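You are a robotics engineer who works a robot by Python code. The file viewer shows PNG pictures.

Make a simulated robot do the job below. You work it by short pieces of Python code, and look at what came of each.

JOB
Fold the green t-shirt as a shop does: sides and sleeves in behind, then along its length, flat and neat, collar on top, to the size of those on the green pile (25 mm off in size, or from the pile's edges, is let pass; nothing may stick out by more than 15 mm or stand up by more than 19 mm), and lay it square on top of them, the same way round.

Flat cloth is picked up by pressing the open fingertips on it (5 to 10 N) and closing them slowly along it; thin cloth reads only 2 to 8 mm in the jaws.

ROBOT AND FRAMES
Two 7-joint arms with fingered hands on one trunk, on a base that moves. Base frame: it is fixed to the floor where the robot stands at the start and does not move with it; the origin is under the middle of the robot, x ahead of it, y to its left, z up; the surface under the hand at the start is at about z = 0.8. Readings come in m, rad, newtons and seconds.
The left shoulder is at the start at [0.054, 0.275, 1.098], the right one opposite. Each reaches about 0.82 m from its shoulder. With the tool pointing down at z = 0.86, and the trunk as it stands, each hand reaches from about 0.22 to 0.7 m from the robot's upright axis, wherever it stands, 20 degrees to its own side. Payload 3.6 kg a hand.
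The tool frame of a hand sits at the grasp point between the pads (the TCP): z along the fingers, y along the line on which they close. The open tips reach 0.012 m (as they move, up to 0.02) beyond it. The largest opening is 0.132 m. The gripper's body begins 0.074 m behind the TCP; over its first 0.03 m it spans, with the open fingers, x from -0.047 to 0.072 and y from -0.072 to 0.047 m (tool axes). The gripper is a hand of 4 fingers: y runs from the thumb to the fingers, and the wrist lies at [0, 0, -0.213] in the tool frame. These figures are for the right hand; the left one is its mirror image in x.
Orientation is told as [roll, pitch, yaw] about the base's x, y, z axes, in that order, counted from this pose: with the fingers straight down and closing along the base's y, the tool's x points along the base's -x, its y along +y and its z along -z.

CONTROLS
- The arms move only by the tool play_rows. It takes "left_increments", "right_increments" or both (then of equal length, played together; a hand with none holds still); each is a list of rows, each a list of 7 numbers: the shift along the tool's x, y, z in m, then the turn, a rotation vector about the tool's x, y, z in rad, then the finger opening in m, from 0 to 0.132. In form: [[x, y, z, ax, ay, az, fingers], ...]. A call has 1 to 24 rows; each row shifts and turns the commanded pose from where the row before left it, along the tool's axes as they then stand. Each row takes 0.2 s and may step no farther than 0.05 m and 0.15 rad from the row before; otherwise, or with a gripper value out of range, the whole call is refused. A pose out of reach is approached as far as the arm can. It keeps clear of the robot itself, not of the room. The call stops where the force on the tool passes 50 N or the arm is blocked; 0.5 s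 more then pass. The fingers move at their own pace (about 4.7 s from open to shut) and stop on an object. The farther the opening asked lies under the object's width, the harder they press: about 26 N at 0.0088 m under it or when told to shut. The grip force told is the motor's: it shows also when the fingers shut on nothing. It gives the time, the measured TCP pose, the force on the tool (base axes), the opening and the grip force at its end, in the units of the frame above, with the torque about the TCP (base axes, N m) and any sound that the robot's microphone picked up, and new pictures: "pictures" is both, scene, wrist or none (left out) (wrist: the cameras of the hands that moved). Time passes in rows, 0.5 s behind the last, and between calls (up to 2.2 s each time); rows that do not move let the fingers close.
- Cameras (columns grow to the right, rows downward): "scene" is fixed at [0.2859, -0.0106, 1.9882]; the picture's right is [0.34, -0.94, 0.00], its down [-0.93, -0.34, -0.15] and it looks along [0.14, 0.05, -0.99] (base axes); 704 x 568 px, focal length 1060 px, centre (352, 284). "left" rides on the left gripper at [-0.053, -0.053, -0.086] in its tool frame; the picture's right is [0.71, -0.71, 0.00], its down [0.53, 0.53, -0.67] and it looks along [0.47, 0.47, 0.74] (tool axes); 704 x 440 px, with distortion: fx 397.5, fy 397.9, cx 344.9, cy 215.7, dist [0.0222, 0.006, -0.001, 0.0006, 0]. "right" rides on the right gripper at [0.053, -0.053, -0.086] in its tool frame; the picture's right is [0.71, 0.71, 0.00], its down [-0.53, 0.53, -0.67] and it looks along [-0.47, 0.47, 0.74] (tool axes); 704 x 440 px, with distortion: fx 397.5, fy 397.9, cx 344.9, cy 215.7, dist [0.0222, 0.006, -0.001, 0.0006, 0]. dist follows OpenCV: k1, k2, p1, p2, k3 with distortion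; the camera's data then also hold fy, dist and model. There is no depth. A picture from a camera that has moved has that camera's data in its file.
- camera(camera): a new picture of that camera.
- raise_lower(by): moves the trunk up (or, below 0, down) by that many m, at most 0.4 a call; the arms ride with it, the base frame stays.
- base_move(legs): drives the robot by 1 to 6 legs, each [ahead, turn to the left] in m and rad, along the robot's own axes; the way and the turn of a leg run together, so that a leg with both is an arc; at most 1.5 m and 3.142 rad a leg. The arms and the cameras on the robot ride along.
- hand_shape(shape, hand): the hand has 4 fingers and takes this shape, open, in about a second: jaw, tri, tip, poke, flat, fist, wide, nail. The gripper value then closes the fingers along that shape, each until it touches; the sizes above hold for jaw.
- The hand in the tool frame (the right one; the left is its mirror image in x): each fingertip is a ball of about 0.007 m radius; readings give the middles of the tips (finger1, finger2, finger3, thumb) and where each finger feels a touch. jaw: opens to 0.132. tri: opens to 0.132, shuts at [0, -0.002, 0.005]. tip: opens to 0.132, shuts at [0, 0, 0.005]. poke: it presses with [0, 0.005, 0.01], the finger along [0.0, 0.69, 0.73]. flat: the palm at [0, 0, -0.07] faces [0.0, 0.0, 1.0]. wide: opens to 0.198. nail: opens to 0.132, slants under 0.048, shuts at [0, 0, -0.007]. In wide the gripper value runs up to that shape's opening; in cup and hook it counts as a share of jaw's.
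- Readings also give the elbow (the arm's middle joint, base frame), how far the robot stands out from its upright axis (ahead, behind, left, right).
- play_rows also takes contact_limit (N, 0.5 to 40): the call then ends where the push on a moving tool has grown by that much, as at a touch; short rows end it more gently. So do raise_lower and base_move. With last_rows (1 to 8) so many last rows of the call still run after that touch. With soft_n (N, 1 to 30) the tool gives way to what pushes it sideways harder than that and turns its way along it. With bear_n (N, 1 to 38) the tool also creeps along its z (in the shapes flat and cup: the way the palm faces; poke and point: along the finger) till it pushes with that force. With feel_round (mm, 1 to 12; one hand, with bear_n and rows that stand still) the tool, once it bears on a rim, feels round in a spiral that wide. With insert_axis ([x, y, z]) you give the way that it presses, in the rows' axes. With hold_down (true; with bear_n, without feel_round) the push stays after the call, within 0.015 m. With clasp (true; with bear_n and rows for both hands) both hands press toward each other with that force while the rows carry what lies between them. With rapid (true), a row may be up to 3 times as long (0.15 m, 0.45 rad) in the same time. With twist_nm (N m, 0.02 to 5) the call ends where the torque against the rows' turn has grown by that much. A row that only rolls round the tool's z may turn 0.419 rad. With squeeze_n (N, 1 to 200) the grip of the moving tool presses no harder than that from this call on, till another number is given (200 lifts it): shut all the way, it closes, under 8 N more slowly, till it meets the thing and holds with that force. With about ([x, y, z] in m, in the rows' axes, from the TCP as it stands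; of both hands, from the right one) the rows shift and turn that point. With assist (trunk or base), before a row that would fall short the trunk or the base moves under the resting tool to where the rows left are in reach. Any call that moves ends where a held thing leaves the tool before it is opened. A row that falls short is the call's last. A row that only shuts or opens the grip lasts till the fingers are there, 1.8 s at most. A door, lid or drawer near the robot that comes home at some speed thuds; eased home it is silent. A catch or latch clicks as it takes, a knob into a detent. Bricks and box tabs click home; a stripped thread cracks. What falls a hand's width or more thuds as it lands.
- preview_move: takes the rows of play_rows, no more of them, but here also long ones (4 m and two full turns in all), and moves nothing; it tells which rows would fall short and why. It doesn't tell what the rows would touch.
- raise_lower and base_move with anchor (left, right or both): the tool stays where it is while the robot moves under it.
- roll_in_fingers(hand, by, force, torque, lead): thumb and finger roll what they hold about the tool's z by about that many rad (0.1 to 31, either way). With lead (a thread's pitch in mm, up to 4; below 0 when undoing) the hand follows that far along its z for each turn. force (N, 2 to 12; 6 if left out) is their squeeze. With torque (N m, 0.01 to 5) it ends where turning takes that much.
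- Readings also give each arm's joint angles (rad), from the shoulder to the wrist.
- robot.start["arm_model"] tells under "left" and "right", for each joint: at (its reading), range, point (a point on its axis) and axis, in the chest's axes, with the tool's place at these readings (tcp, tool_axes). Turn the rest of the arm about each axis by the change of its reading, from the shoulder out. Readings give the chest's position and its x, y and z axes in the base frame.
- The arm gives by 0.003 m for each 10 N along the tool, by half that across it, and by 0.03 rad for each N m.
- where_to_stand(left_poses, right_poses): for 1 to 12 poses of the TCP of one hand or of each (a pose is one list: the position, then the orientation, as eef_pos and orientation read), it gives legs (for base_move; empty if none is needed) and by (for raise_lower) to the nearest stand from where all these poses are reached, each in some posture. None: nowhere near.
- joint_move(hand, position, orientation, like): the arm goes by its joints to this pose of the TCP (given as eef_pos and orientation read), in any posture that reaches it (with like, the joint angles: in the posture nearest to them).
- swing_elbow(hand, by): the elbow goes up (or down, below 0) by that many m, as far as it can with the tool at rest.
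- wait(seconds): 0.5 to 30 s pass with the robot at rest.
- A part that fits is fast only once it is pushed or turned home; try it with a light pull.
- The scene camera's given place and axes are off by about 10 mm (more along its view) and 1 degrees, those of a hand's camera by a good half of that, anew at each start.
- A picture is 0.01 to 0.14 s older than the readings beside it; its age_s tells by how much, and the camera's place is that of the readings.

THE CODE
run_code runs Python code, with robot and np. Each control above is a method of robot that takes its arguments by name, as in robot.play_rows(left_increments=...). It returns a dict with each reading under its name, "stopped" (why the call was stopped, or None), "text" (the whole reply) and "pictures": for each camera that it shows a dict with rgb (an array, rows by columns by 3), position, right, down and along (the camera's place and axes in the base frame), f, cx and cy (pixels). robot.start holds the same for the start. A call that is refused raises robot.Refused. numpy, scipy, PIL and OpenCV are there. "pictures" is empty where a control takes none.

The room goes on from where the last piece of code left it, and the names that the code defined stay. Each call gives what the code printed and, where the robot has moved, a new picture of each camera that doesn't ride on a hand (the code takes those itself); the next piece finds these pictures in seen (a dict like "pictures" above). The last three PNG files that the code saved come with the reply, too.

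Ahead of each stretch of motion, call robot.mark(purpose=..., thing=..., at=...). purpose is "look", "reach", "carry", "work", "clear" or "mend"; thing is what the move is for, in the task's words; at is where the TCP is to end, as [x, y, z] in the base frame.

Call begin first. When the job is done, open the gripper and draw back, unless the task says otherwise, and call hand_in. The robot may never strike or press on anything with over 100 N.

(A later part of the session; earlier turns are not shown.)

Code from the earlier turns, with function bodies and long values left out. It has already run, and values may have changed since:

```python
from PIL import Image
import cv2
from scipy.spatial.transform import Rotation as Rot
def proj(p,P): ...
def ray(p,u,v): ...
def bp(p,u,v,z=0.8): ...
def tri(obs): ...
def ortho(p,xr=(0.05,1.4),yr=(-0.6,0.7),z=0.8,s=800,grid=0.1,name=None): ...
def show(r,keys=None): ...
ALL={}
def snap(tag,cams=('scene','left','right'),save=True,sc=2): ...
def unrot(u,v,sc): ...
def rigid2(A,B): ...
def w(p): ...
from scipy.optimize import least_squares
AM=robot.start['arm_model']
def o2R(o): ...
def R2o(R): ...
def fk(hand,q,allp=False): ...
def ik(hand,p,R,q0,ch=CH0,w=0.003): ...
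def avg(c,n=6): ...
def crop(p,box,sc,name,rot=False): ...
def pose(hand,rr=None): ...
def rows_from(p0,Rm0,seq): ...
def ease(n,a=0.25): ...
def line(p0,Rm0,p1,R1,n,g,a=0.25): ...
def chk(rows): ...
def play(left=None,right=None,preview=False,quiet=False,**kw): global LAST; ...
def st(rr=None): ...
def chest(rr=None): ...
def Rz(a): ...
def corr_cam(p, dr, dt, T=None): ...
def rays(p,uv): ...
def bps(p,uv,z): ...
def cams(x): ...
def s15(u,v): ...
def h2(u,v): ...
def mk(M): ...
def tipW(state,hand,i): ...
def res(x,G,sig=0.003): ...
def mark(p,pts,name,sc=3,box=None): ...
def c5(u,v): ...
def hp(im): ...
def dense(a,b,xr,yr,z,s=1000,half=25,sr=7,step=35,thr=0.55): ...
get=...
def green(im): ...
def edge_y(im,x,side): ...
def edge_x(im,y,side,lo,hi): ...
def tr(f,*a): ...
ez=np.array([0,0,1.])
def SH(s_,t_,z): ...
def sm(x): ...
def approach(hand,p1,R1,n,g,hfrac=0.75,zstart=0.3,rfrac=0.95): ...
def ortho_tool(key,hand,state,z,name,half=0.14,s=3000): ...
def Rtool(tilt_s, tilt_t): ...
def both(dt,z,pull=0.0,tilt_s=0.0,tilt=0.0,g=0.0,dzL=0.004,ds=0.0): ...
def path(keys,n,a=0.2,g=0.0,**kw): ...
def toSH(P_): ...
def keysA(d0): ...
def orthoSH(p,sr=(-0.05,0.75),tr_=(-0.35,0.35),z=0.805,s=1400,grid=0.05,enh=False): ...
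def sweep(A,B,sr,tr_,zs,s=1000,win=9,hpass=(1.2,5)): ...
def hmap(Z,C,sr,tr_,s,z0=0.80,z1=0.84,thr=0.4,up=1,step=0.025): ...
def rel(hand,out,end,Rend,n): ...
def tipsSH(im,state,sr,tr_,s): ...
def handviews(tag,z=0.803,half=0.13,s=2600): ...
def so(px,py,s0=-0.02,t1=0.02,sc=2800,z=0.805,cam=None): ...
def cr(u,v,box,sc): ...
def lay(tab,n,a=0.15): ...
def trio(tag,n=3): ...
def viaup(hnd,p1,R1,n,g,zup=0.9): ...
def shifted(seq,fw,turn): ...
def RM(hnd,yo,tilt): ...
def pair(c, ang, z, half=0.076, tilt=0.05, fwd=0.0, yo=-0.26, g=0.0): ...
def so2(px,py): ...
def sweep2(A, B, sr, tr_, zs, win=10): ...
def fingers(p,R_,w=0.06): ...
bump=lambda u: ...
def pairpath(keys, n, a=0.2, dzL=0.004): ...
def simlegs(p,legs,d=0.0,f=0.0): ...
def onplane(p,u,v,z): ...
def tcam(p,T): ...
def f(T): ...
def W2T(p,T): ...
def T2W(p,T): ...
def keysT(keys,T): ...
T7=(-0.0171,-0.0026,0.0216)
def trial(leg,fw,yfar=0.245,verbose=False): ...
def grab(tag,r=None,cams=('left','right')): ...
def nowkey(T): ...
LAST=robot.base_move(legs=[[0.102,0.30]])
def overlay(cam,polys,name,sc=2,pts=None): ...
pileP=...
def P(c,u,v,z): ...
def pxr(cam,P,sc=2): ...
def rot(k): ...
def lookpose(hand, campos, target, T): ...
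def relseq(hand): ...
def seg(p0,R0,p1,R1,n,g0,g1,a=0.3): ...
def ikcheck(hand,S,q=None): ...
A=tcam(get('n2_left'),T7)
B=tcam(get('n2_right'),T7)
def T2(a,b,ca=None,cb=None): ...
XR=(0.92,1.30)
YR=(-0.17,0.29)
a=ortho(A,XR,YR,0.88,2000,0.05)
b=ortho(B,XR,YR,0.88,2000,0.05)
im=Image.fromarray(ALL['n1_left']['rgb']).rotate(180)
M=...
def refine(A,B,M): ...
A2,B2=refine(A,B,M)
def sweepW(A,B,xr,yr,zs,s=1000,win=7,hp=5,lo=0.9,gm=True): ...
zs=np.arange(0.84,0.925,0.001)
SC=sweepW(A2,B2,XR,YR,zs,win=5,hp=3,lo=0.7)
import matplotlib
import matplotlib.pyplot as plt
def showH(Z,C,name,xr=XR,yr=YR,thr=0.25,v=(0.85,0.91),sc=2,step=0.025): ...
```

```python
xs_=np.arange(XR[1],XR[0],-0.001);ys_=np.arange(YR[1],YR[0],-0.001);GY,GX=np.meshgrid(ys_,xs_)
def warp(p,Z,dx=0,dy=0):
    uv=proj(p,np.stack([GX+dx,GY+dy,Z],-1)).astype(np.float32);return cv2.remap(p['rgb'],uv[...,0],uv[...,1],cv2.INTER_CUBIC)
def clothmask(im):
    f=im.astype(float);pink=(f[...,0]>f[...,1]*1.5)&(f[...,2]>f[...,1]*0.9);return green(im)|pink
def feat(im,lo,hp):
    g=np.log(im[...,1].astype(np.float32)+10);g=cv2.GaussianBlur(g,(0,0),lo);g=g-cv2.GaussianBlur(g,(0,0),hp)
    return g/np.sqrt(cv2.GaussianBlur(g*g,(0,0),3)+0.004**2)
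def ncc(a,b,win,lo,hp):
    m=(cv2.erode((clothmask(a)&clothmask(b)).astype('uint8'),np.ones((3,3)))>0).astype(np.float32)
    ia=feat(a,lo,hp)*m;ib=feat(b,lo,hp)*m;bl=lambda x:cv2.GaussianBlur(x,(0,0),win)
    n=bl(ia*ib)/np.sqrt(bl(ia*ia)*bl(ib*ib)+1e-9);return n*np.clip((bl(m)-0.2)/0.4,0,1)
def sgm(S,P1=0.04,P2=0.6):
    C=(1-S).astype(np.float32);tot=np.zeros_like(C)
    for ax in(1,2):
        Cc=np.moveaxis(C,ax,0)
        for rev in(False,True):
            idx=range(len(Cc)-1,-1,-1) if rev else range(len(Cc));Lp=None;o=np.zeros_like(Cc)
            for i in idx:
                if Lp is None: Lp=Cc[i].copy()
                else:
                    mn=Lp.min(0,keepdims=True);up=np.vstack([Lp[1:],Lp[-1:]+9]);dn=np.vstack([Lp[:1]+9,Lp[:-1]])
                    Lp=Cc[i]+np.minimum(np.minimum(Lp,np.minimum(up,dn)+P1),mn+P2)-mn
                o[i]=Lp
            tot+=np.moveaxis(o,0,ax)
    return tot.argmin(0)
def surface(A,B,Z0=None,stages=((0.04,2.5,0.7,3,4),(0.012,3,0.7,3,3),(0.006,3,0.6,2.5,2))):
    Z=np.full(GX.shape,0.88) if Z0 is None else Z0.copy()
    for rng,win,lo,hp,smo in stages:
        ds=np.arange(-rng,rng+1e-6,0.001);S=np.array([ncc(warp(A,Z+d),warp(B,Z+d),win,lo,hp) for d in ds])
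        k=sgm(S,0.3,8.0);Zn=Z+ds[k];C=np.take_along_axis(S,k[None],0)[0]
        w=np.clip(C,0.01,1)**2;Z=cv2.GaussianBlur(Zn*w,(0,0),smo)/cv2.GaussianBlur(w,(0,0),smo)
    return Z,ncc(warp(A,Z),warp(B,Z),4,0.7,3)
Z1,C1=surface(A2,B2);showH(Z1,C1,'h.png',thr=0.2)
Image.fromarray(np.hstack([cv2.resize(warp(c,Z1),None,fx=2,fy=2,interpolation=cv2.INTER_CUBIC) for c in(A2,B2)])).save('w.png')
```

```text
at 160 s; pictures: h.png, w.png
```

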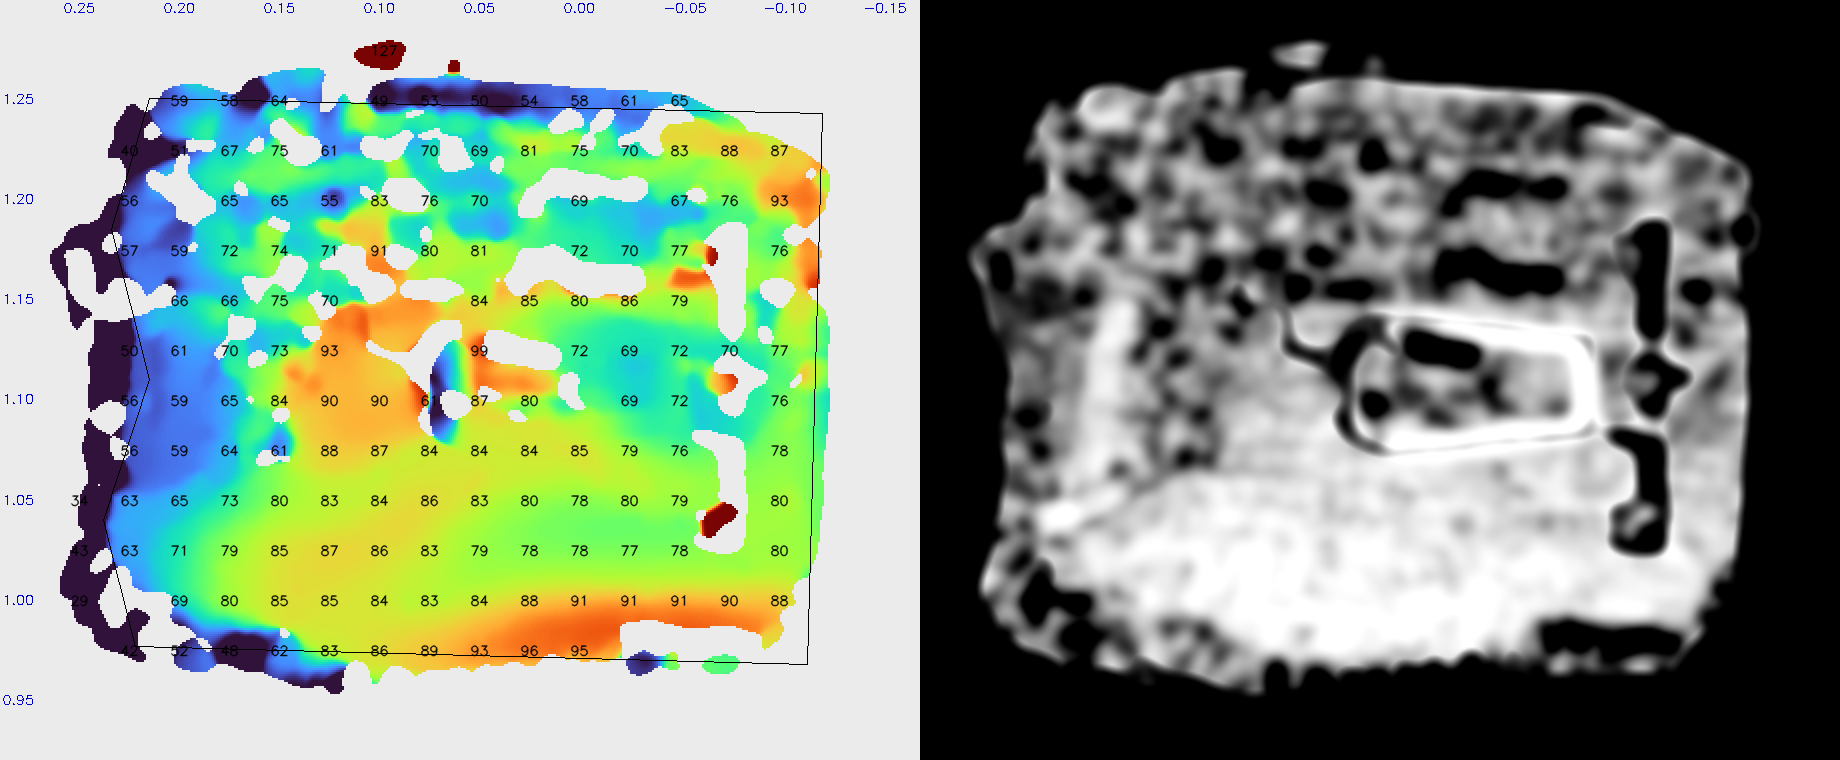

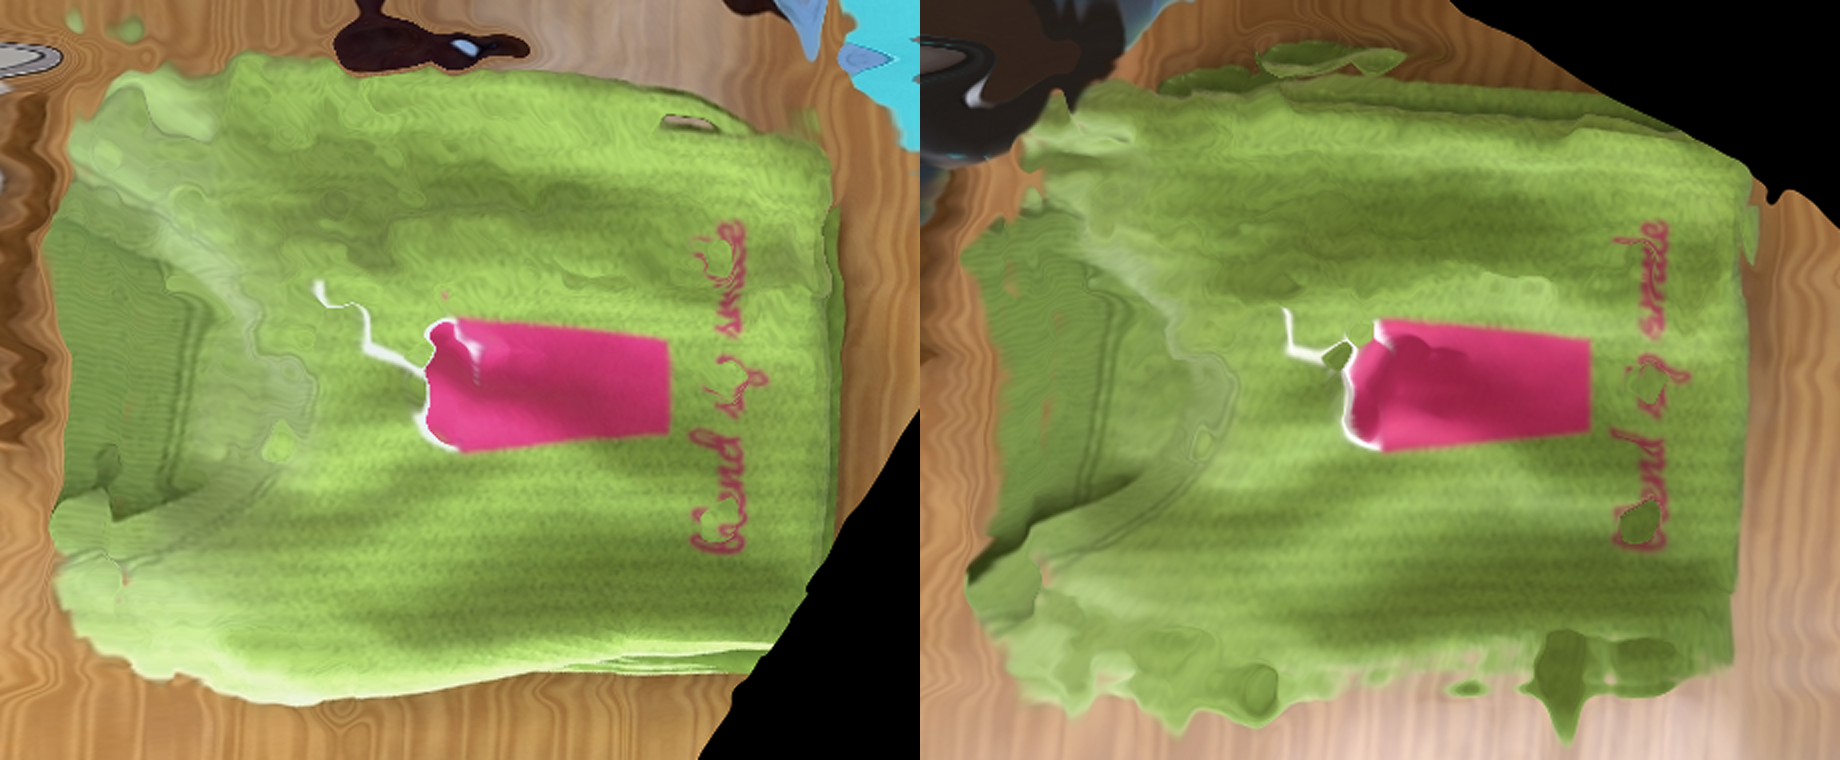

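```python
for c in('left','right'): ALL['n3_'+c]=avg(c,10)
ALL['n3_state']=LAST
A=tcam(get('n3_left'),T7);B=tcam(get('n3_right'),T7)
crop(ALL['n3_left'],(120,0,540,320),3,'cl.png',True);crop(ALL['n3_right'],(130,0,550,300),3,'cr.png',True)
A2,B2=refine(A,B,M)
# local search across the epipolar direction
res=[]
Zs=np.arange(0.855,0.915,0.001)
offs=np.arange(-0.003,0.0031,0.001)
vol=np.zeros((len(offs),len(Zs))+GX.shape,np.float32)
for j,z in enumerate(Zs):
    a=warp(A2,np.full(GX.shape,z))
    for i,o in enumerate(offs):
        vol[i,j]=ncc(a,warp(B2,np.full(GX.shape,z),dx=-0.3*o,dy=o),7,0.8,3.5)
for x_ in(1.225,1.2,1.175,1.15,1.1,1.05,1.0):
    row=[]
    for y_ in(0.175,0.14,0.10,0.05,0.0,-0.04,-0.1):
        v=vol[:,:,int((XR[1]-x_)*1000),int((YR[1]-y_)*1000)];i,j=np.unravel_index(v.argmax(),v.shape);row.append(f'{(Zs[j]-0.8)*1000:4.0f}/{offs[i]*1000:+.0f}/{v.max():.2f}')
    print(x_,'  '.join(row))
```

```text
[ 0.0012 -0.0007 -0.0019 -0.0013 -0.0012 -0.0003 -0.0022 -0.0024  0.0014
 -0.0011  0.0013  0.0004] 0.36
1.225   63/+1/0.58    87/-3/0.84    83/-3/0.70   102/-1/0.46    89/-2/0.59    70/-3/0.56    85/+3/0.53
1.2   65/-3/0.38    88/-2/0.84    84/-2/0.62    90/-3/0.55    76/-2/0.64    76/-2/0.78    62/-3/0.30
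1.175   55/+0/0.38    89/-2/0.74    82/-3/0.46    93/-2/0.66    87/-2/0.56    78/-2/0.66    76/-2/0.45
1.15   70/-3/0.37    91/-2/0.50    96/-2/0.82    91/-2/0.46    70/+1/0.59    80/-2/0.72    84/-2/0.61
1.1   69/+3/0.32    80/-3/0.48    90/-1/0.84    86/-2/0.72   108/+3/0.43    68/-1/0.93    77/-1/0.61
1.05   88/-3/0.43    81/-1/0.68    84/-1/0.67    60/+0/0.63    98/+3/0.59    80/-1/0.65    80/-1/0.88
1.0   59/-2/0.52    86/+0/0.82    85/+0/0.86    58/-3/0.52   115/-3/0.43    96/-1/0.41   103/+2/0.34
at 160 s; pictures: cl.png, cr.png
```

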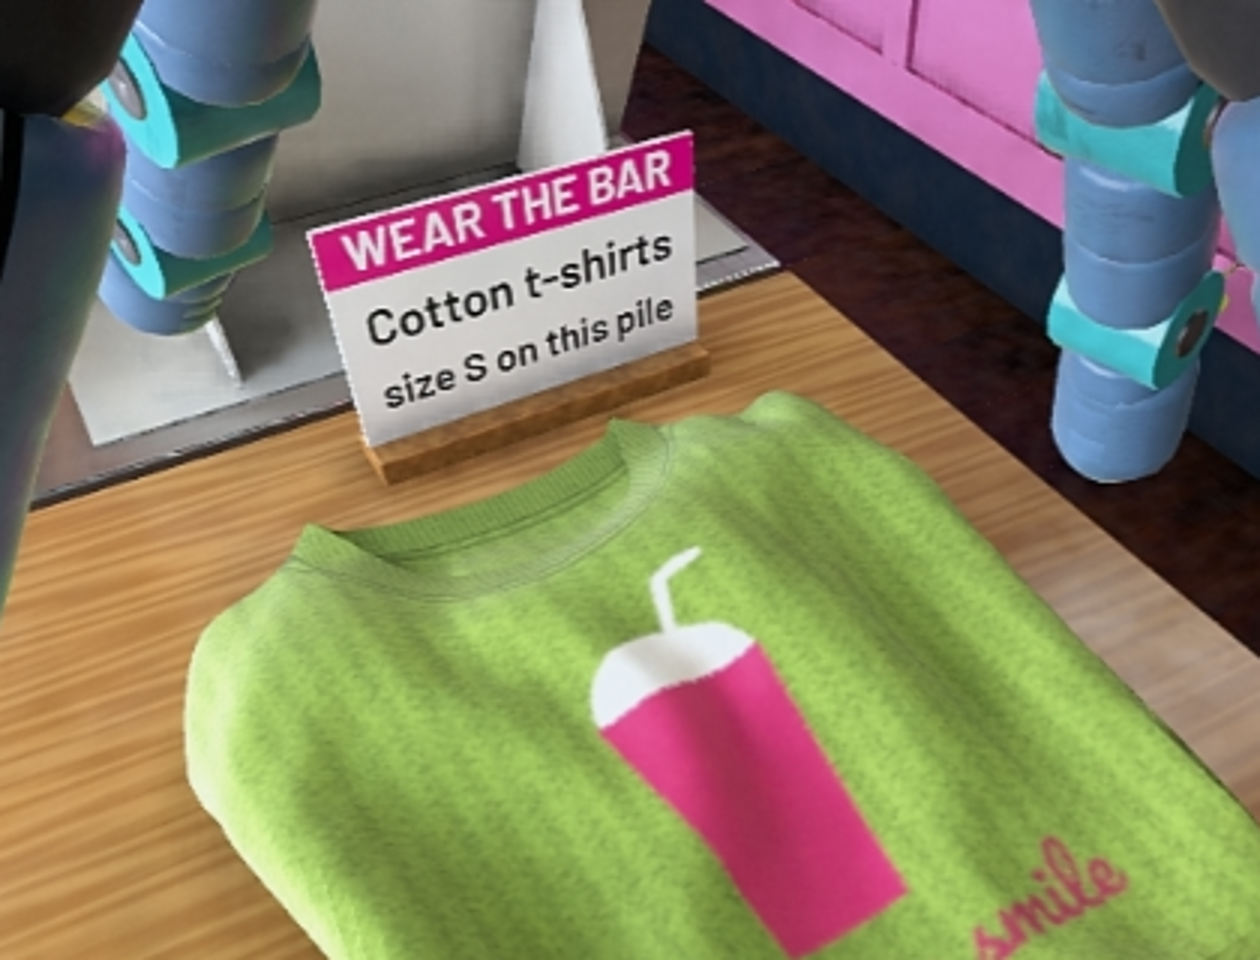

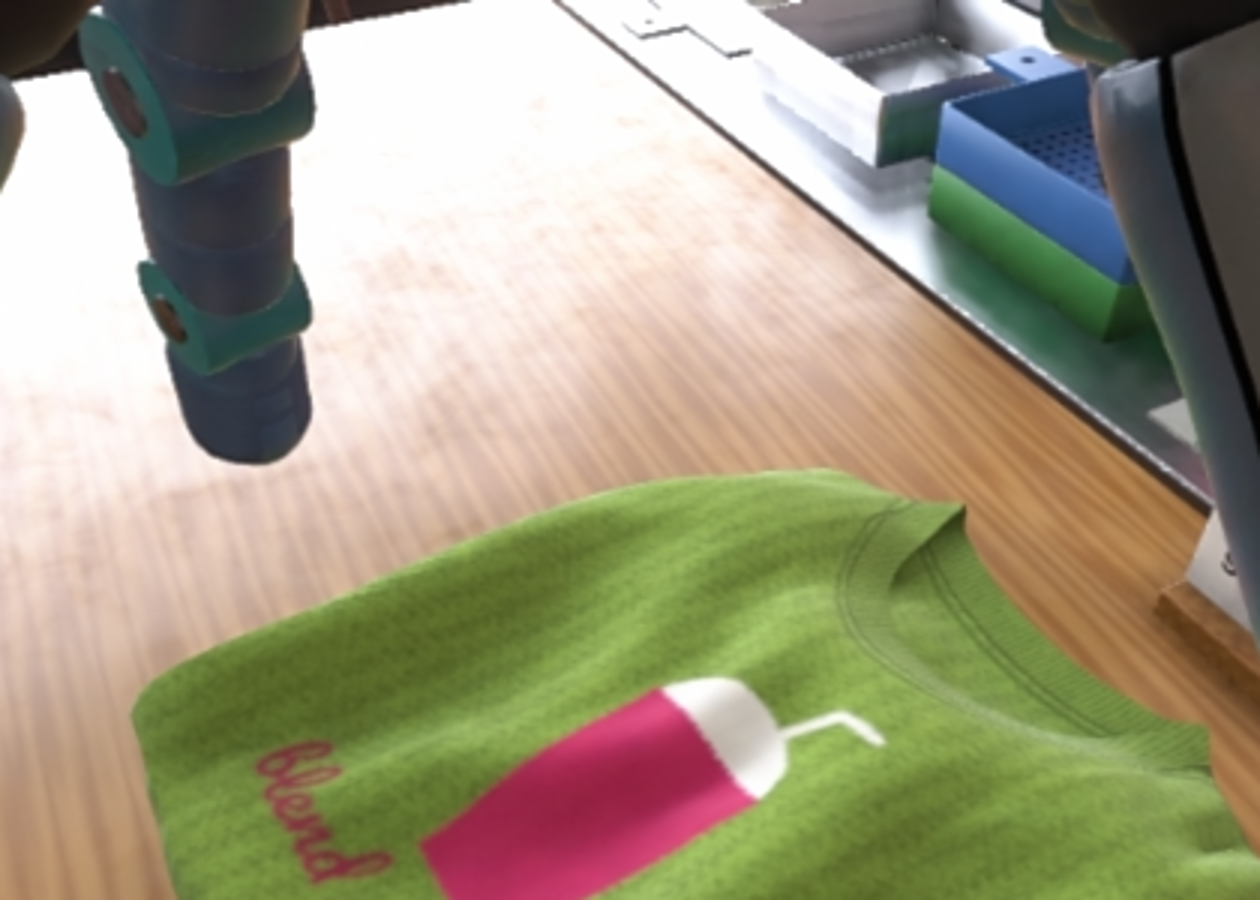

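```python
def matches(A_,B_,vol,Zs,offs,thr=0.74,step=12):
    out=[]
    for r_ in range(0,GX.shape[0],step):
        for c_ in range(0,GX.shape[1],step):
            v=vol[:,:,r_,c_];i,j=np.unravel_index(v.argmax(),v.shape)
            if v.max()>thr and abs(GX[r_,c_]-1.11)>0.04 and 0.99<GX[r_,c_]<1.235 and -0.105<GY[r_,c_]<0.16 and 0.872<Zs[j]<0.898:
                X=np.array([GX[r_,c_],GY[r_,c_],Zs[j]]);o=offs[i]
                out.append((tuple(pxr(A_,X)),tuple(pxr(B_,X+[-0.3*o,o,0]))))
    return out
def refine(A,B,M,sig=0.5):
    def cams(z): return corr_cam(A,z[0:3],z[3:6]),corr_cam(B,z[6:9],z[9:12])
    PA=np.array([unrot(*p,2) for p,q in M]);PB=np.array([unrot(*q,2) for p,q in M])
    def loc(c,P): 
        Rc=np.stack([c['right'],c['down'],c['along']],1);return np.array([Rc.T@ray(c,*p) for p in P])
    la,lb=loc(A,PA),loc(B,PB)
    def f(z):
        a,b=cams(z);da=la@np.stack([a['right'],a['down'],a['along']]);db=lb@np.stack([b['right'],b['down'],b['along']])
        n=np.cross(da,db);e=(n@(b['position']-a['position']))/np.linalg.norm(n,axis=1)*1000
        return np.r_[e/sig,z[0:3]/0.005,z[3:6]/0.003,z[6:9]/0.005,z[9:12]/0.003]
    s=least_squares(f,np.zeros(12),loss='soft_l1');print(np.round(s.x,4),'rms mm',np.round(np.sqrt(np.median(s.fun[:-12]**2))*sig,2));return cams(s.x)
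M2=matches(A2,B2,vol,Zs,offs);print(len(M2))
A3,B3=refine(A,B,M2)
for p,q in M: print(*T2(p,q,A3,B3))
def clothmask(im):
    f=im.astype(float);wood=(f[...,0]>f[...,1]*1.0)&(f[...,1]>f[...,2]*1.02)&(f[...,0]<f[...,1]*1.9)&(f[...,1]>f[...,2]);return np.ones(im.shape[:2],bool)&(im.sum(2)>60)
Z1,C1=surface(A3,B3,stages=((0.03,3,0.7,3,5),(0.012,3,0.7,3,3),(0.006,3,0.6,2.5,2)));showH(Z1,C1,'h.png',thr=0.3)
Image.fromarray(np.hstack([cv2.resize(warp(c,Z1),None,fx=2,fy=2,interpolation=cv2.INTER_CUBIC) for c in(A3,B3)])).save('w.png')
```

```text
76
[ 0.0012 -0.0007  0.0026 -0.003  -0.0016 -0.0005  0.0006 -0.0009 -0.0002
 -0.0017  0.0025  0.001 ] rms mm 0.17
[ 1.0853 -0.0438  0.8708] [array([0.4, 0.4]), array([ 0.3, -0.3])]
[ 1.1311 -0.0443  0.8701] [array([0.8, 0.7]), array([ 0.7, -0.8])]
[1.0769 0.0596 0.8843] [array([0.2, 0.2]), array([ 0.2, -0.2])]
[1.1421 0.0589 0.8897] [array([0.2, 0.3]), array([ 0.2, -0.3])]
[1.1477 0.1069 0.8953] [array([0.6, 0.8]), array([ 0.6, -1. ])]
[1.1293 0.1056 0.8907] [array([0.5, 0.6]), array([ 0.5, -0.7])]
[1.0331 0.247  0.8613] [array([0., 0.]), array([ 0., -0.])]
[1.1849 0.2416 0.8592] [array([0.2, 0.3]), array([ 0.2, -0.3])]
at 160 s; pictures: h.png, w.png
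```

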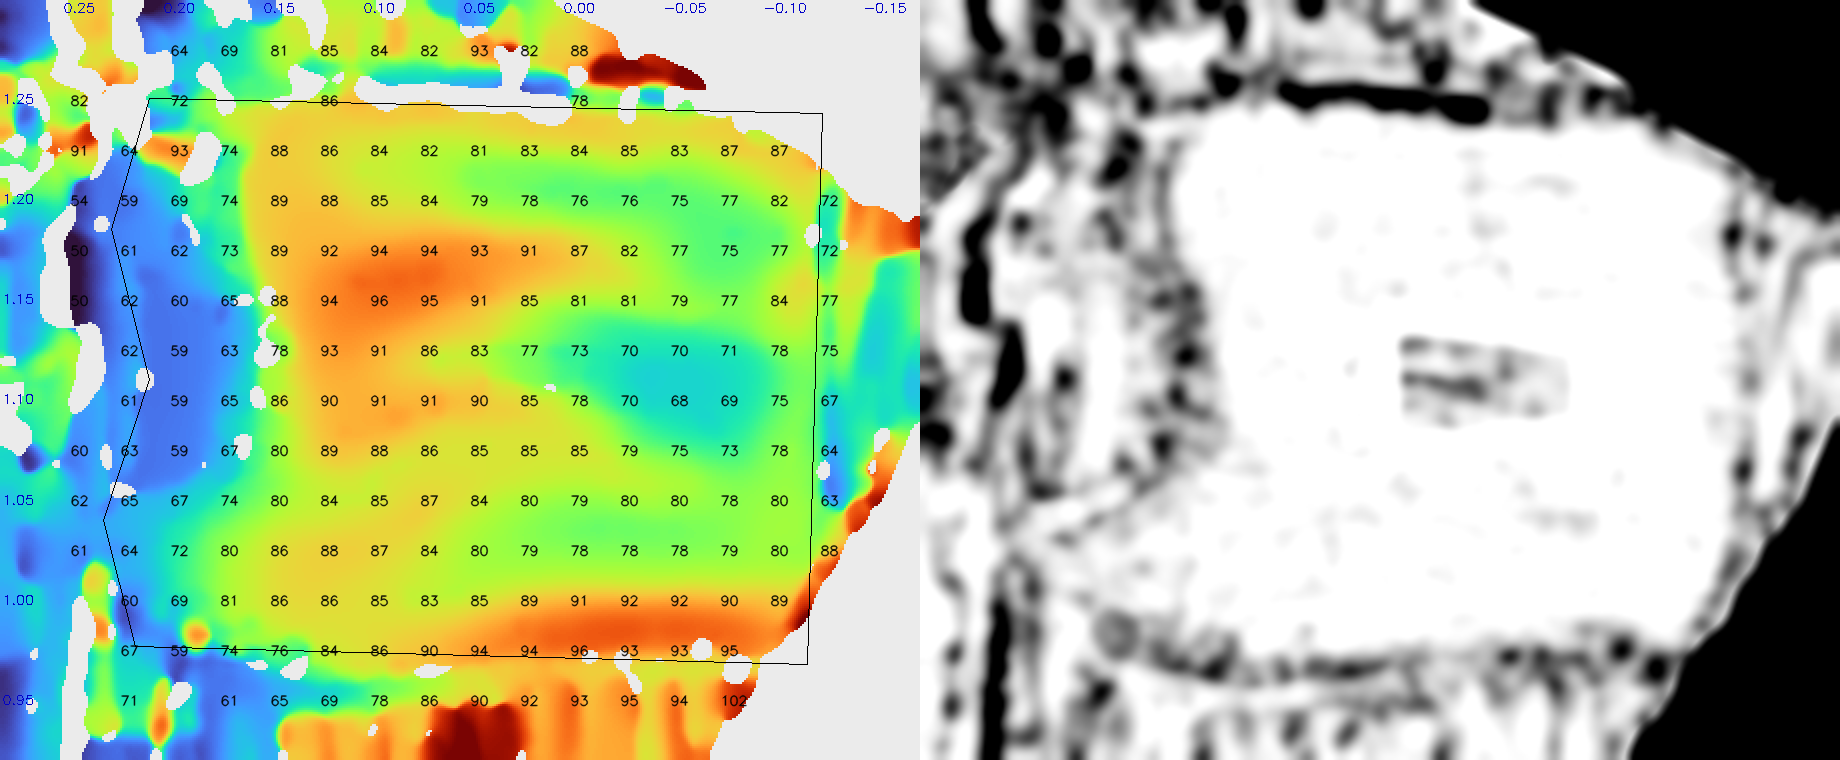

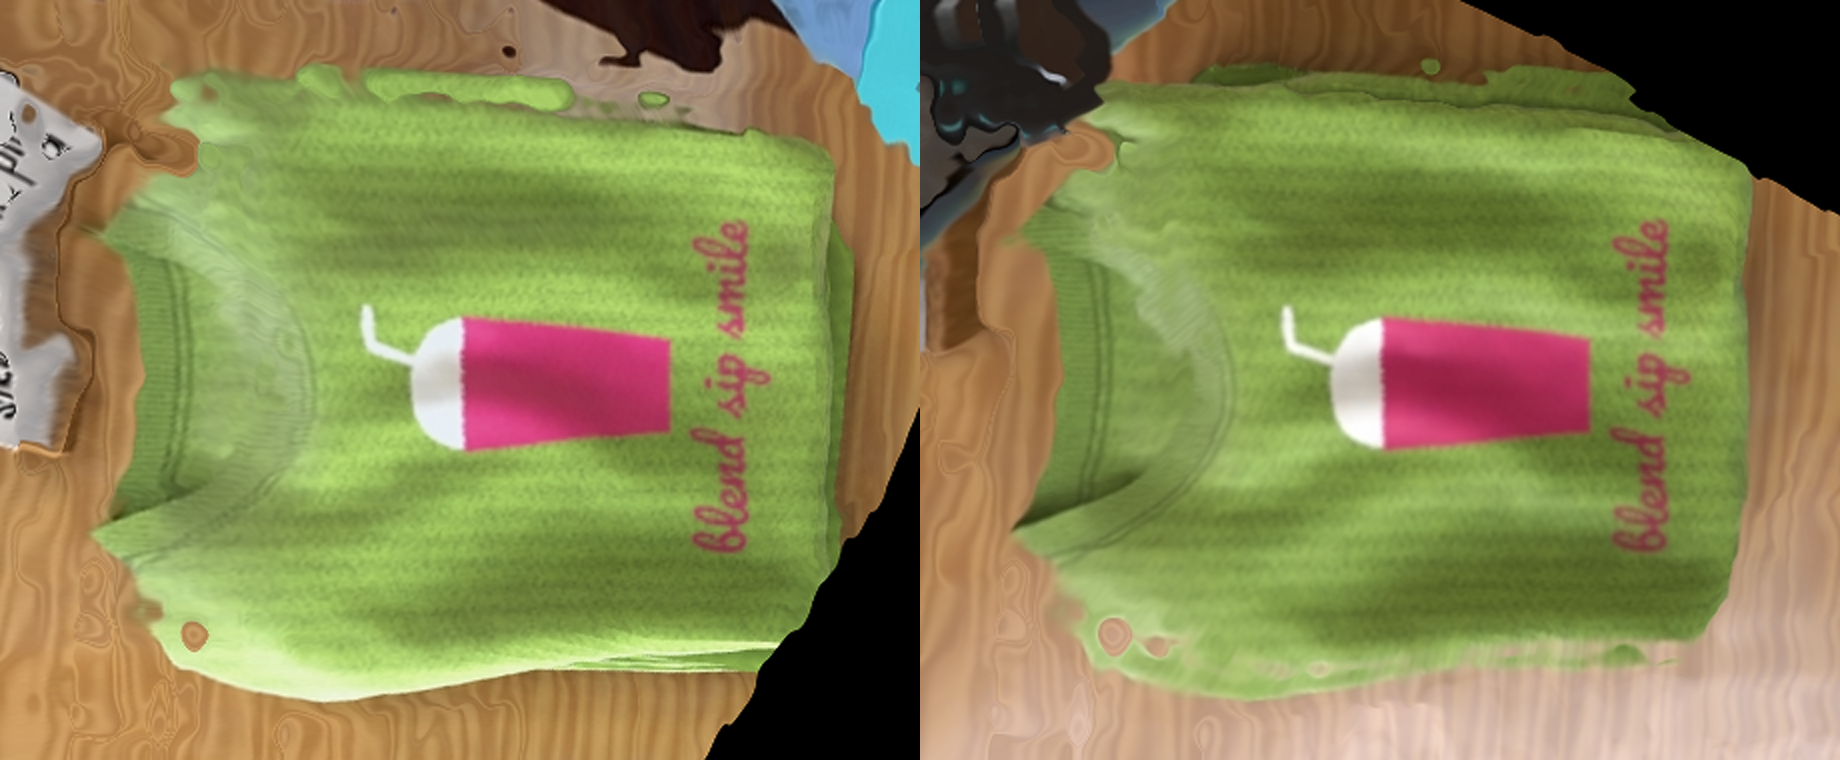

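```python
print(LAST['text'])
crop(ALL['n3_left'],(160,160,360,440),4,'cl.png',True);crop(ALL['n3_right'],(220,230,580,440),4,'cr.png',True)
def Rpush(az,tx,ty=0.0):
    # left hand: camera faces azimuth az (W); fingers lean by tx toward +x and by ty toward +y
    return Rz(-T7[0])@Rot.from_rotvec([ty,0,0]).as_matrix()@Rot.from_rotvec([0,-tx,0]).as_matrix()@o2R([0,0,az-np.radians(135)])
def ikpath(hand,p1,R1,dz=0.0,n=12,q=None,start=None):
    c0,Cx=chest();ch=(c0+ez*dz,Cx);p0,R0=start or pose(hand);p0=p0+ez*(dz if start is None else 0)
    q=np.array(LAST[hand+'_joint angles']) if q is None else q;rg=np.array(AM[hand]['range']);we=wr=0
    for p,R,g in seg(p0,R0,p1,R1,n,0.1,0.1):
        q,ep,er,el=ik(hand,p,R,q,ch);we=max(we,ep);wr=max(wr,er)
    return q,round(we,4),round(wr,3),round(np.minimum(q-rg[:,0],rg[:,1]-q).min(),2),np.round(el,2)
for dz in(0,-0.12):
  for az,tx,ty in((0,0.0,0),(0,0.4,0),(0,0.7,0),(0,0.5,0.15),(np.pi/2,0,0),(np.pi/2,0.3,0),(np.pi/2,0.3,0.15)):
    R=Rpush(az,tx,ty);o=ikpath('left',W2T([0.95,0.125,0.86],T7),R,dz);print(dz,round(az,2),tx,ty,np.round(o[0],2),o[1:])
```

```text
time: 159.6
left_eef_pos: [1.0106, -0.1257, 1.1244]
left_orientation: [-0.002, 0.0, -1.342]
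left_wrist_force: [0.0, -0.1, -0.1]
left_torque: [-0.01, -0.01, 0.0]
left_grip_width: 0.1308
left_grip_force: 0.0
left_shape: tip
left_fingertips: [[-0.0911, 0.0003, -0.0057], [0.0003, 0.0728, 0.0053], [0.0939, 0.0002, -0.007], [-0.0001, -0.0729, 0.0048]]
left_joint angles: [1.744, 0.634, -1.356, 1.902, -1.34, 1.471, -2.731]
left_elbow: [0.723, -0.1021, 1.3609]
right_eef_pos: [1.2743, -0.0473, 1.134]
right_orientation: [0.005, 0.002, 1.829]
right_wrist_force: [-0.4, -0.4, 0.1]
right_torque: [0.06, -0.06, 0.01]
right_grip_width: 0.1315
right_grip_force: 0.0
right_shape: tip
right_fingertips: [[0.0959, -0.0005, -0.0094], [0.0001, 0.0726, 0.0049], [-0.0964, 0.0001, -0.0088], [0.0001, -0.0733, 0.0043]]
right_joint angles: [1.58, 0.986, -1.309, 1.695, -1.374, 1.574, 2.206]
right_elbow: [1.481, -0.2511, 1.3419]
left joints allow a turn about the tool's z of: [0.175, -6.283]
right joints allow a turn about the tool's z of: [0.873, -5.236]
trunk travel left (down, up): [-0.54, 0.136]
robot x, y, heading: [0.9989, -0.4861, 1.43]
stands out: [0.57, 0.26, 0.38, 0.51]
chest position: [1.0025, -0.4836, 1.2611]
chest axes: [[0.1417, 0.9899, -0.0062], [-0.9899, 0.1417, 0.0002], [0.0011, 0.0061, 1.0]]
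0 0 0.0 0 [ 1.69  0.36 -2.54  1.35 -2.4   0.06 -2.97] (np.float64(0.033), np.float64(0.47), np.float64(0.03), array([ 0.78, -0.1 ,  1.29]))
0 0 0.4 0 [ 1.52  0.33 -2.54  0.82 -2.83 -0.64 -2.51] (np.float64(0.0154), np.float64(0.195), np.float64(0.03), array([ 0.77, -0.1 ,  1.24]))
0 0 0.7 0 [ 1.36  0.39 -2.33  0.64 -2.83 -0.8  -2.65] (np.float64(0.0097), np.float64(0.118), np.float64(0.03), array([ 0.74, -0.1 ,  1.2 ]))
0 0 0.5 0.15 [ 1.54  0.38 -2.48  0.94 -2.83 -0.47 -2.62] (np.float64(0.0102), np.float64(0.122), np.float64(0.03), array([ 0.76, -0.1 ,  1.25]))
0 1.57 0 0 [ 1.31  0.33 -1.61  0.79 -1.57  1.09 -2.97] (np.float64(0.0137), np.float64(0.1), np.float64(0.03), array([ 0.77, -0.11,  1.19]))
0 1.57 0.3 0 [ 1.22  0.51 -1.49  1.01 -1.57  0.9  -2.97] (np.float64(0.0155), np.float64(0.138), np.float64(0.03), array([ 0.71, -0.11,  1.18]))
0 1.57 0.3 0.15 [ 1.25  0.53 -1.61  1.06 -1.57  0.76 -2.97] (np.float64(0.0064), np.float64(0.06), np.float64(0.03), array([ 0.71, -0.11,  1.19]))
-0.12 0 0.0 0 [ 1.96  0.47 -2.54  1.61 -2.33  0.1  -2.97] (np.float64(0.0367), np.float64(0.523), np.float64(0.03), array([ 0.77, -0.11,  1.27]))
-0.12 0 0.4 0 [ 1.81  0.48 -2.54  1.11 -2.83 -0.66 -2.46] (np.float64(0.0211), np.float64(0.268), np.float64(0.03), array([ 0.76, -0.1 ,  1.22]))
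-0.12 0 0.7 0 [ 1.69  0.58 -2.38  1.06 -2.83 -0.73 -2.57] (np.float64(0.0137), np.float64(0.161), np.float64(0.03), array([ 0.72, -0.09,  1.2 ]))
-0.12 0 0.5 0.15 [ 1.85  0.5  -2.54  1.23 -2.83 -0.49 -2.53] (np.float64(0.0142), np.float64(0.17), np.float64(0.03), array([ 0.75, -0.1 ,  1.24]))
-0.12 1.57 0 0 [ 1.44  0.46 -1.43  0.94 -1.57  1.35 -2.97] (np.float64(0.0066), np.float64(0.051), np.float64(0.03), array([ 0.75, -0.09,  1.13]))
-0.12 1.57 0.3 0 [ 1.29  0.62 -1.25  1.15 -1.57  1.19 -2.97] (np.float64(0.0089), np.float64(0.081), np.float64(0.03), array([ 0.69, -0.1 ,  1.1 ]))
-0.12 1.57 0.3 0.15 [ 1.34  0.67 -1.38  1.23 -1.57  1.03 -2.97] (np.float64(0.0015), np.float64(0.015), np.float64(0.03), array([ 0.67, -0.1 ,  1.12]))
at 160 s; pictures: cl.png, cr.png
```

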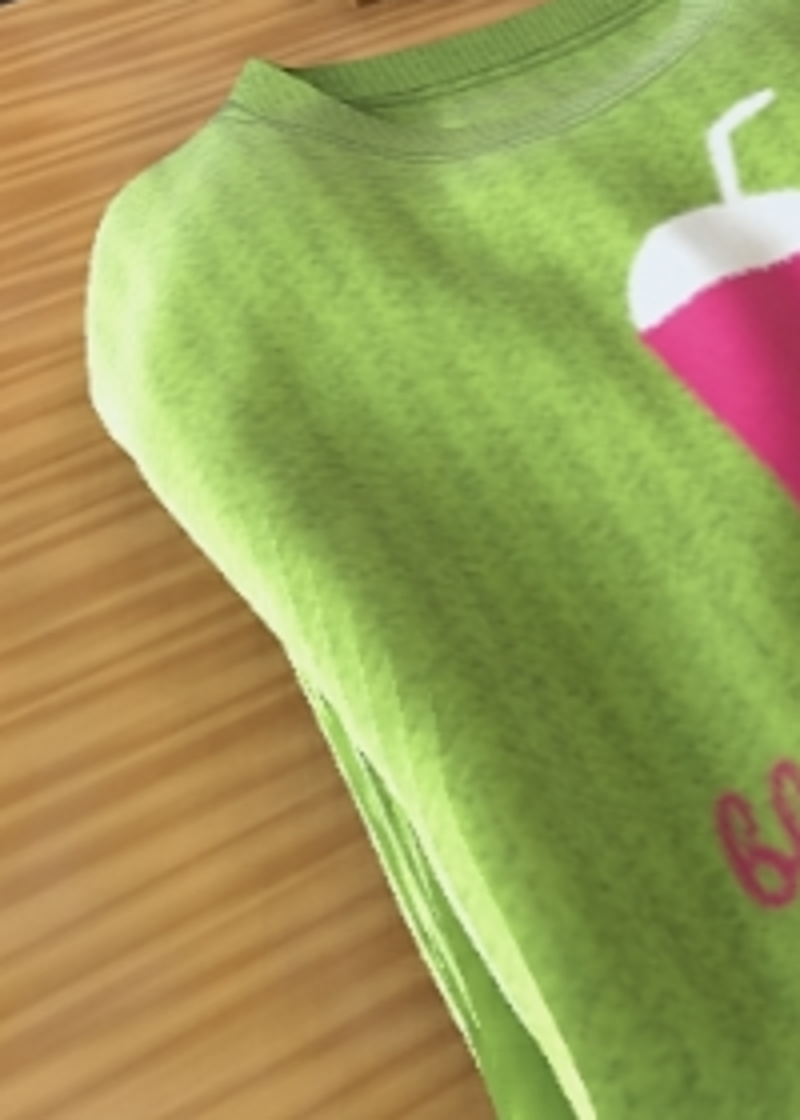

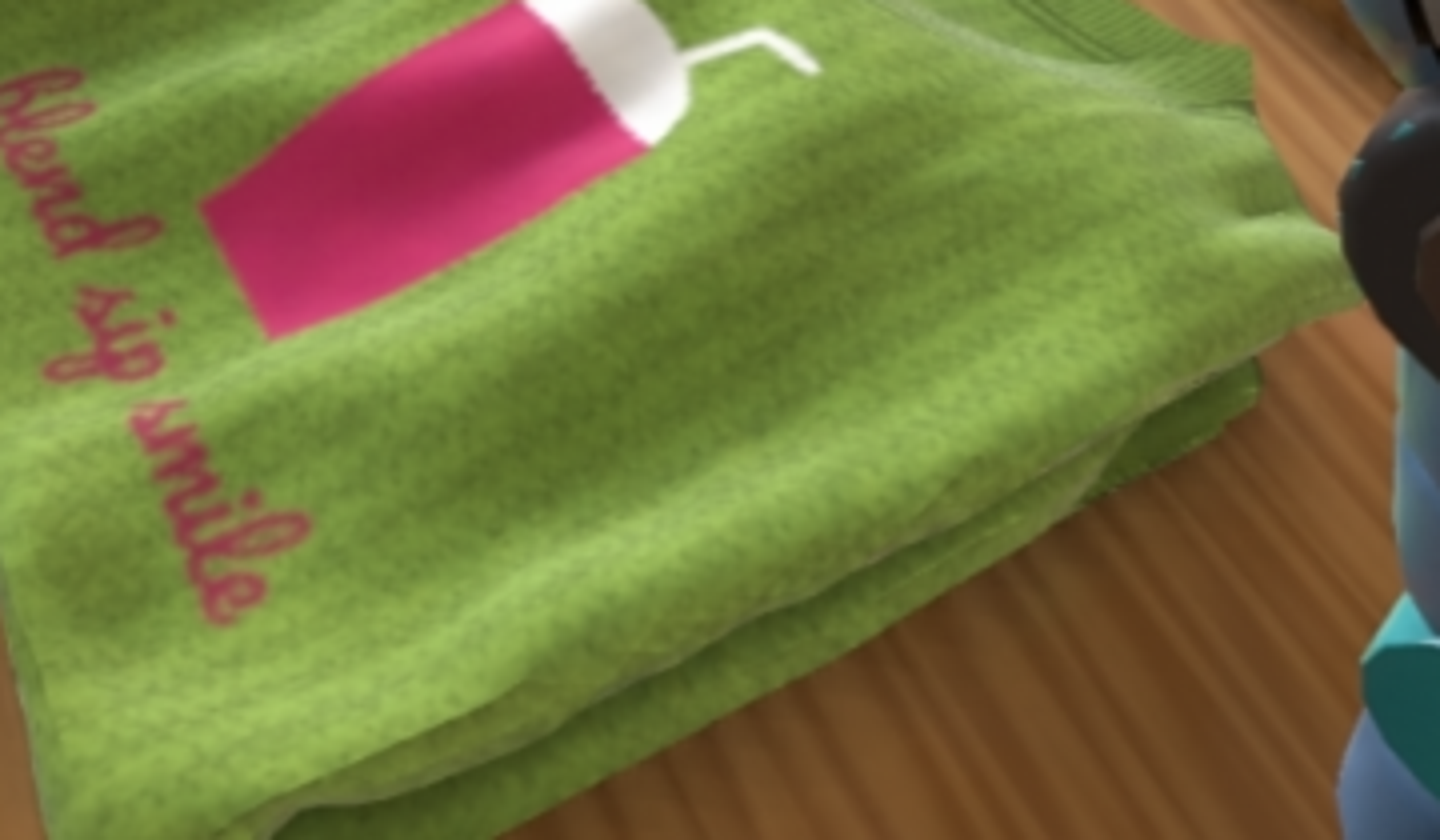

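```python
def tableZ(A_,B_,boxes):
    for xr,yr in boxes:
        sc=[]
        zz=np.arange(0.785,0.82,0.001)
        for z in zz:
            a=ortho(A_,xr,yr,z,1000,0);b=ortho(B_,xr,yr,z,1000,0);fa,fb=feat(a,0.8,5),feat(b,0.8,5);sc.append((fa*fb).mean()/np.sqrt((fa*fa).mean()*(fb*fb).mean()))
        print(xr,yr,round(zz[np.argmax(sc)],3),round(max(sc),2))
tableZ(A3,B3,[((0.87,0.905),(0.2,0.34)),((0.95,1.05),(0.33,0.39)),((1.03,1.13),(-0.17,-0.135))])
def aim(hand,campos,target,roll=0.0,T=T7,dv=0.12):
    # camera at campos (W); the target lies dv rad below the middle of the upright picture
    a=np.array(target,float)-campos;a/=np.linalg.norm(a);rgt=np.cross(a,ez);rgt/=np.linalg.norm(rgt)
    rgt=Rot.from_rotvec(a*roll).apply(rgt);a=Rot.from_rotvec(rgt*dv).apply(a);dn=np.cross(a,rgt)
    Cw=np.stack([-rgt,-dn,a],1)
    Ct=np.array([[0.71,-0.71,0],[0.53,0.53,-0.67],[0.47,0.47,0.74]] if hand=='left' else [[0.71,0.71,0],[-0.53,0.53,-0.67],[-0.47,0.47,0.74]]).T
    U,_,Vt=np.linalg.svd(Ct);Ct=U@Vt;R=Rz(-T[0])@Cw@Ct.T
    return W2T(campos,T)-R@np.array([-0.053 if hand=='left' else 0.053,-0.053,-0.086]),R
for cp in((0.80,-0.06,0.93),(0.82,-0.10,0.93),(0.78,-0.02,0.95)):
  for roll in(-0.5,-0.25,0,0.25):
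    p,R=aim('left',np.array(cp),(0.97,0.09,0.86),roll);o=ikpath('left',p,R);F=np.array([T2W(f_,T7) for f_ in fingers(p,R,0.13)])
    print(cp,roll,np.round(T2W(p,T7),3),np.round(o[0],2),o[1:],'minz',F[:,2].min().round(3),'maxx',F[F[:,0].argmax()].round(3))
for cp in((1.42,-0.03,0.94),(1.42,-0.08,0.94)):
  for roll in(-0.25,0,0.25,0.5):
    p,R=aim('right',np.array(cp),(1.25,0.07,0.86),roll);o=ikpath('right',p,R);F=np.array([T2W(f_,T7) for f_ in fingers(p,R,0.13)])
    print(cp,roll,np.round(T2W(p,T7),3),np.round(o[0],2),o[1:],'minz',F[:,2].min().round(3),'minx',F[F[:,0].argmin()].round(3))
```

```text
(0.87, 0.905) (0.2, 0.34) 0.799 0.56
(0.95, 1.05) (0.33, 0.39) 0.8 0.97
(1.03, 1.13) (-0.17, -0.135) 0.801 0.17
(0.8, -0.06, 0.93) -0.5 [0.88  0.018 0.907] [ 1.46  0.98 -2.17  1.75 -1.93 -0.1  -2.94] (np.float64(0.0001), np.float64(0.001), np.float64(0.06), array([ 0.59, -0.13,  1.29])) minz 0.853 maxx [0.934 0.031 0.953]
(0.8, -0.06, 0.93) -0.25 [0.882 0.016 0.908] [ 1.19  1.06 -1.73  1.86 -2.27  0.33 -2.97] (np.float64(0.0), np.float64(0.0), np.float64(0.03), array([ 0.55, -0.15,  1.24])) minz 0.862 maxx [0.943 0.017 0.946]
(0.8, -0.06, 0.93) 0 [0.884 0.014 0.908] [ 1.1   1.04 -1.6   1.95 -2.53  0.59 -2.97] (np.float64(0.0), np.float64(0.0), np.float64(0.03), array([ 0.55, -0.16,  1.22])) minz 0.873 maxx [0.95  0.005 0.935]
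(0.8, -0.06, 0.93) 0.25 [0.886 0.012 0.908] [ 1.13  0.99 -1.67  2.01 -2.77  0.78 -2.92] (np.float64(0.0), np.float64(0.0), np.float64(0.08), array([ 0.56, -0.15,  1.22])) minz 0.858 maxx [ 0.954 -0.007  0.922]
(0.82, -0.1, 0.93) -0.5 [ 0.885 -0.009  0.909] [ 0.88  1.1  -1.41  1.96 -2.39  0.41 -2.71] (np.float64(0.0), np.float64(0.0), np.float64(0.29), array([ 0.52, -0.19,  1.19])) minz 0.855 maxx [0.935 0.013 0.956]
(0.82, -0.1, 0.93) -0.25 [ 0.887 -0.01   0.91 ] [ 0.96  1.07 -1.48  2.03 -2.61  0.62 -2.65] (np.float64(0.0), np.float64(0.0), np.float64(0.25), array([ 0.53, -0.18,  1.19])) minz 0.863 maxx [0.947 0.001 0.949]
(0.82, -0.1, 0.93) 0 [ 0.89  -0.012  0.91 ] [ 1.06  1.01 -1.6   2.08 -2.77  0.83 -2.62] (np.float64(0.0), np.float64(0.0), np.float64(0.09), array([ 0.55, -0.16,  1.2 ])) minz 0.874 maxx [ 0.956 -0.01   0.938]
(0.82, -0.1, 0.93) 0.25 [ 0.892 -0.014  0.91 ] [ 0.88  0.92 -1.4   2.11 -2.83  1.11 -2.93] (np.float64(0.0006), np.float64(0.009), np.float64(0.03), array([ 0.56, -0.17,  1.15])) minz 0.859 maxx [ 0.962 -0.02   0.925]
(0.78, -0.02, 0.95) -0.5 [0.871 0.04  0.917] [ 1.6   0.87 -2.33  1.54 -2.83 -0.38 -2.03] (np.float64(0.0069), np.float64(0.082), np.float64(0.03), array([ 0.63, -0.11,  1.31])) minz 0.868 maxx [0.93  0.044 0.958]
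(0.78, -0.02, 0.95) -0.25 [0.873 0.037 0.918] [ 1.72  0.8  -2.47  1.67 -2.31 -0.2  -2.65] (np.float64(0.0029), np.float64(0.034), np.float64(0.1), array([ 0.66, -0.11,  1.34])) minz 0.876 maxx [0.936 0.028 0.952]
(0.78, -0.02, 0.95) 0 [0.875 0.035 0.918] [ 1.61  0.92 -2.22  1.79 -2.32  0.16 -2.97] (np.float64(0.0004), np.float64(0.005), np.float64(0.03), array([ 0.62, -0.12,  1.32])) minz 0.886 maxx [0.94  0.014 0.941]
(0.78, -0.02, 0.95) 0.25 [0.876 0.032 0.918] [ 1.5   0.96 -2.06  1.9  -2.61  0.44 -2.97] (np.float64(0.0001), np.float64(0.001), np.float64(0.03), array([ 0.6 , -0.12,  1.3 ])) minz 0.874 maxx [0.941 0.001 0.928]
(1.42, -0.03, 0.94) -0.25 [1.324 0.023 0.908] [ 0.95  1.   -1.26  1.47 -1.54  0.66  1.51] (np.float64(0.0), np.float64(0.0), np.float64(1.05), array([ 1.53, -0.31,  1.19])) minz 0.864 minx [ 1.259 -0.007  0.919]
(1.42, -0.03, 0.94) 0 [1.325 0.026 0.909] [ 0.96  0.92 -1.18  1.3  -1.33  0.85  1.48] (np.float64(0.0), np.float64(0.0), np.float64(1.16), array([ 1.51, -0.29,  1.18])) minz 0.877 minx [1.26  0.005 0.932]
(1.42, -0.03, 0.94) 0.25 [1.327 0.028 0.908] [ 0.98  0.84 -1.14  1.08 -1.18  1.04  1.48] (np.float64(0.0), np.float64(0.0), np.float64(0.97), array([ 1.49, -0.27,  1.17])) minz 0.866 minx [1.264 0.019 0.942]
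(1.42, -0.03, 0.94) 0.5 [1.329 0.03  0.907] [ 1.02  0.72 -1.12  0.78 -1.05  1.25  1.48] (np.float64(0.0), np.float64(0.0), np.float64(0.75), array([ 1.46, -0.25,  1.16])) minz 0.858 minx [1.27  0.035 0.949]
(1.42, -0.08, 0.94) -0.25 [ 1.335 -0.009  0.913] [ 0.93  1.13 -1.33  1.7  -1.85  0.51  2.02] (np.float64(0.0), np.float64(0.0), np.float64(0.81), array([ 1.55, -0.34,  1.2 ])) minz 0.866 minx [ 1.266 -0.027  0.926]
(1.42, -0.08, 0.94) 0 [ 1.337 -0.007  0.914] [ 0.9   1.09 -1.24  1.56 -1.47  0.64  1.82] (np.float64(0.0), np.float64(0.0), np.float64(0.95), array([ 1.54, -0.33,  1.19])) minz 0.88 minx [ 1.27  -0.015  0.939]
(1.42, -0.08, 0.94) 0.25 [ 1.339 -0.004  0.913] [ 0.88  1.03 -1.15  1.4  -1.22  0.81  1.74] (np.float64(0.0), np.float64(0.0), np.float64(1.12), array([ 1.53, -0.32,  1.18])) minz 0.869 minx [ 1.276 -0.002  0.95 ]
(1.42, -0.08, 0.94) 0.5 [ 1.341 -0.003  0.912] [ 0.88  0.95 -1.1   1.2  -1.04  0.99  1.72] (np.float64(0.0), np.float64(0.0), np.float64(1.02), array([ 1.52, -0.31,  1.17])) minz 0.861 minx [1.286 0.012 0.956]
at 160 s; pictures: none, as the robot has not moved
```

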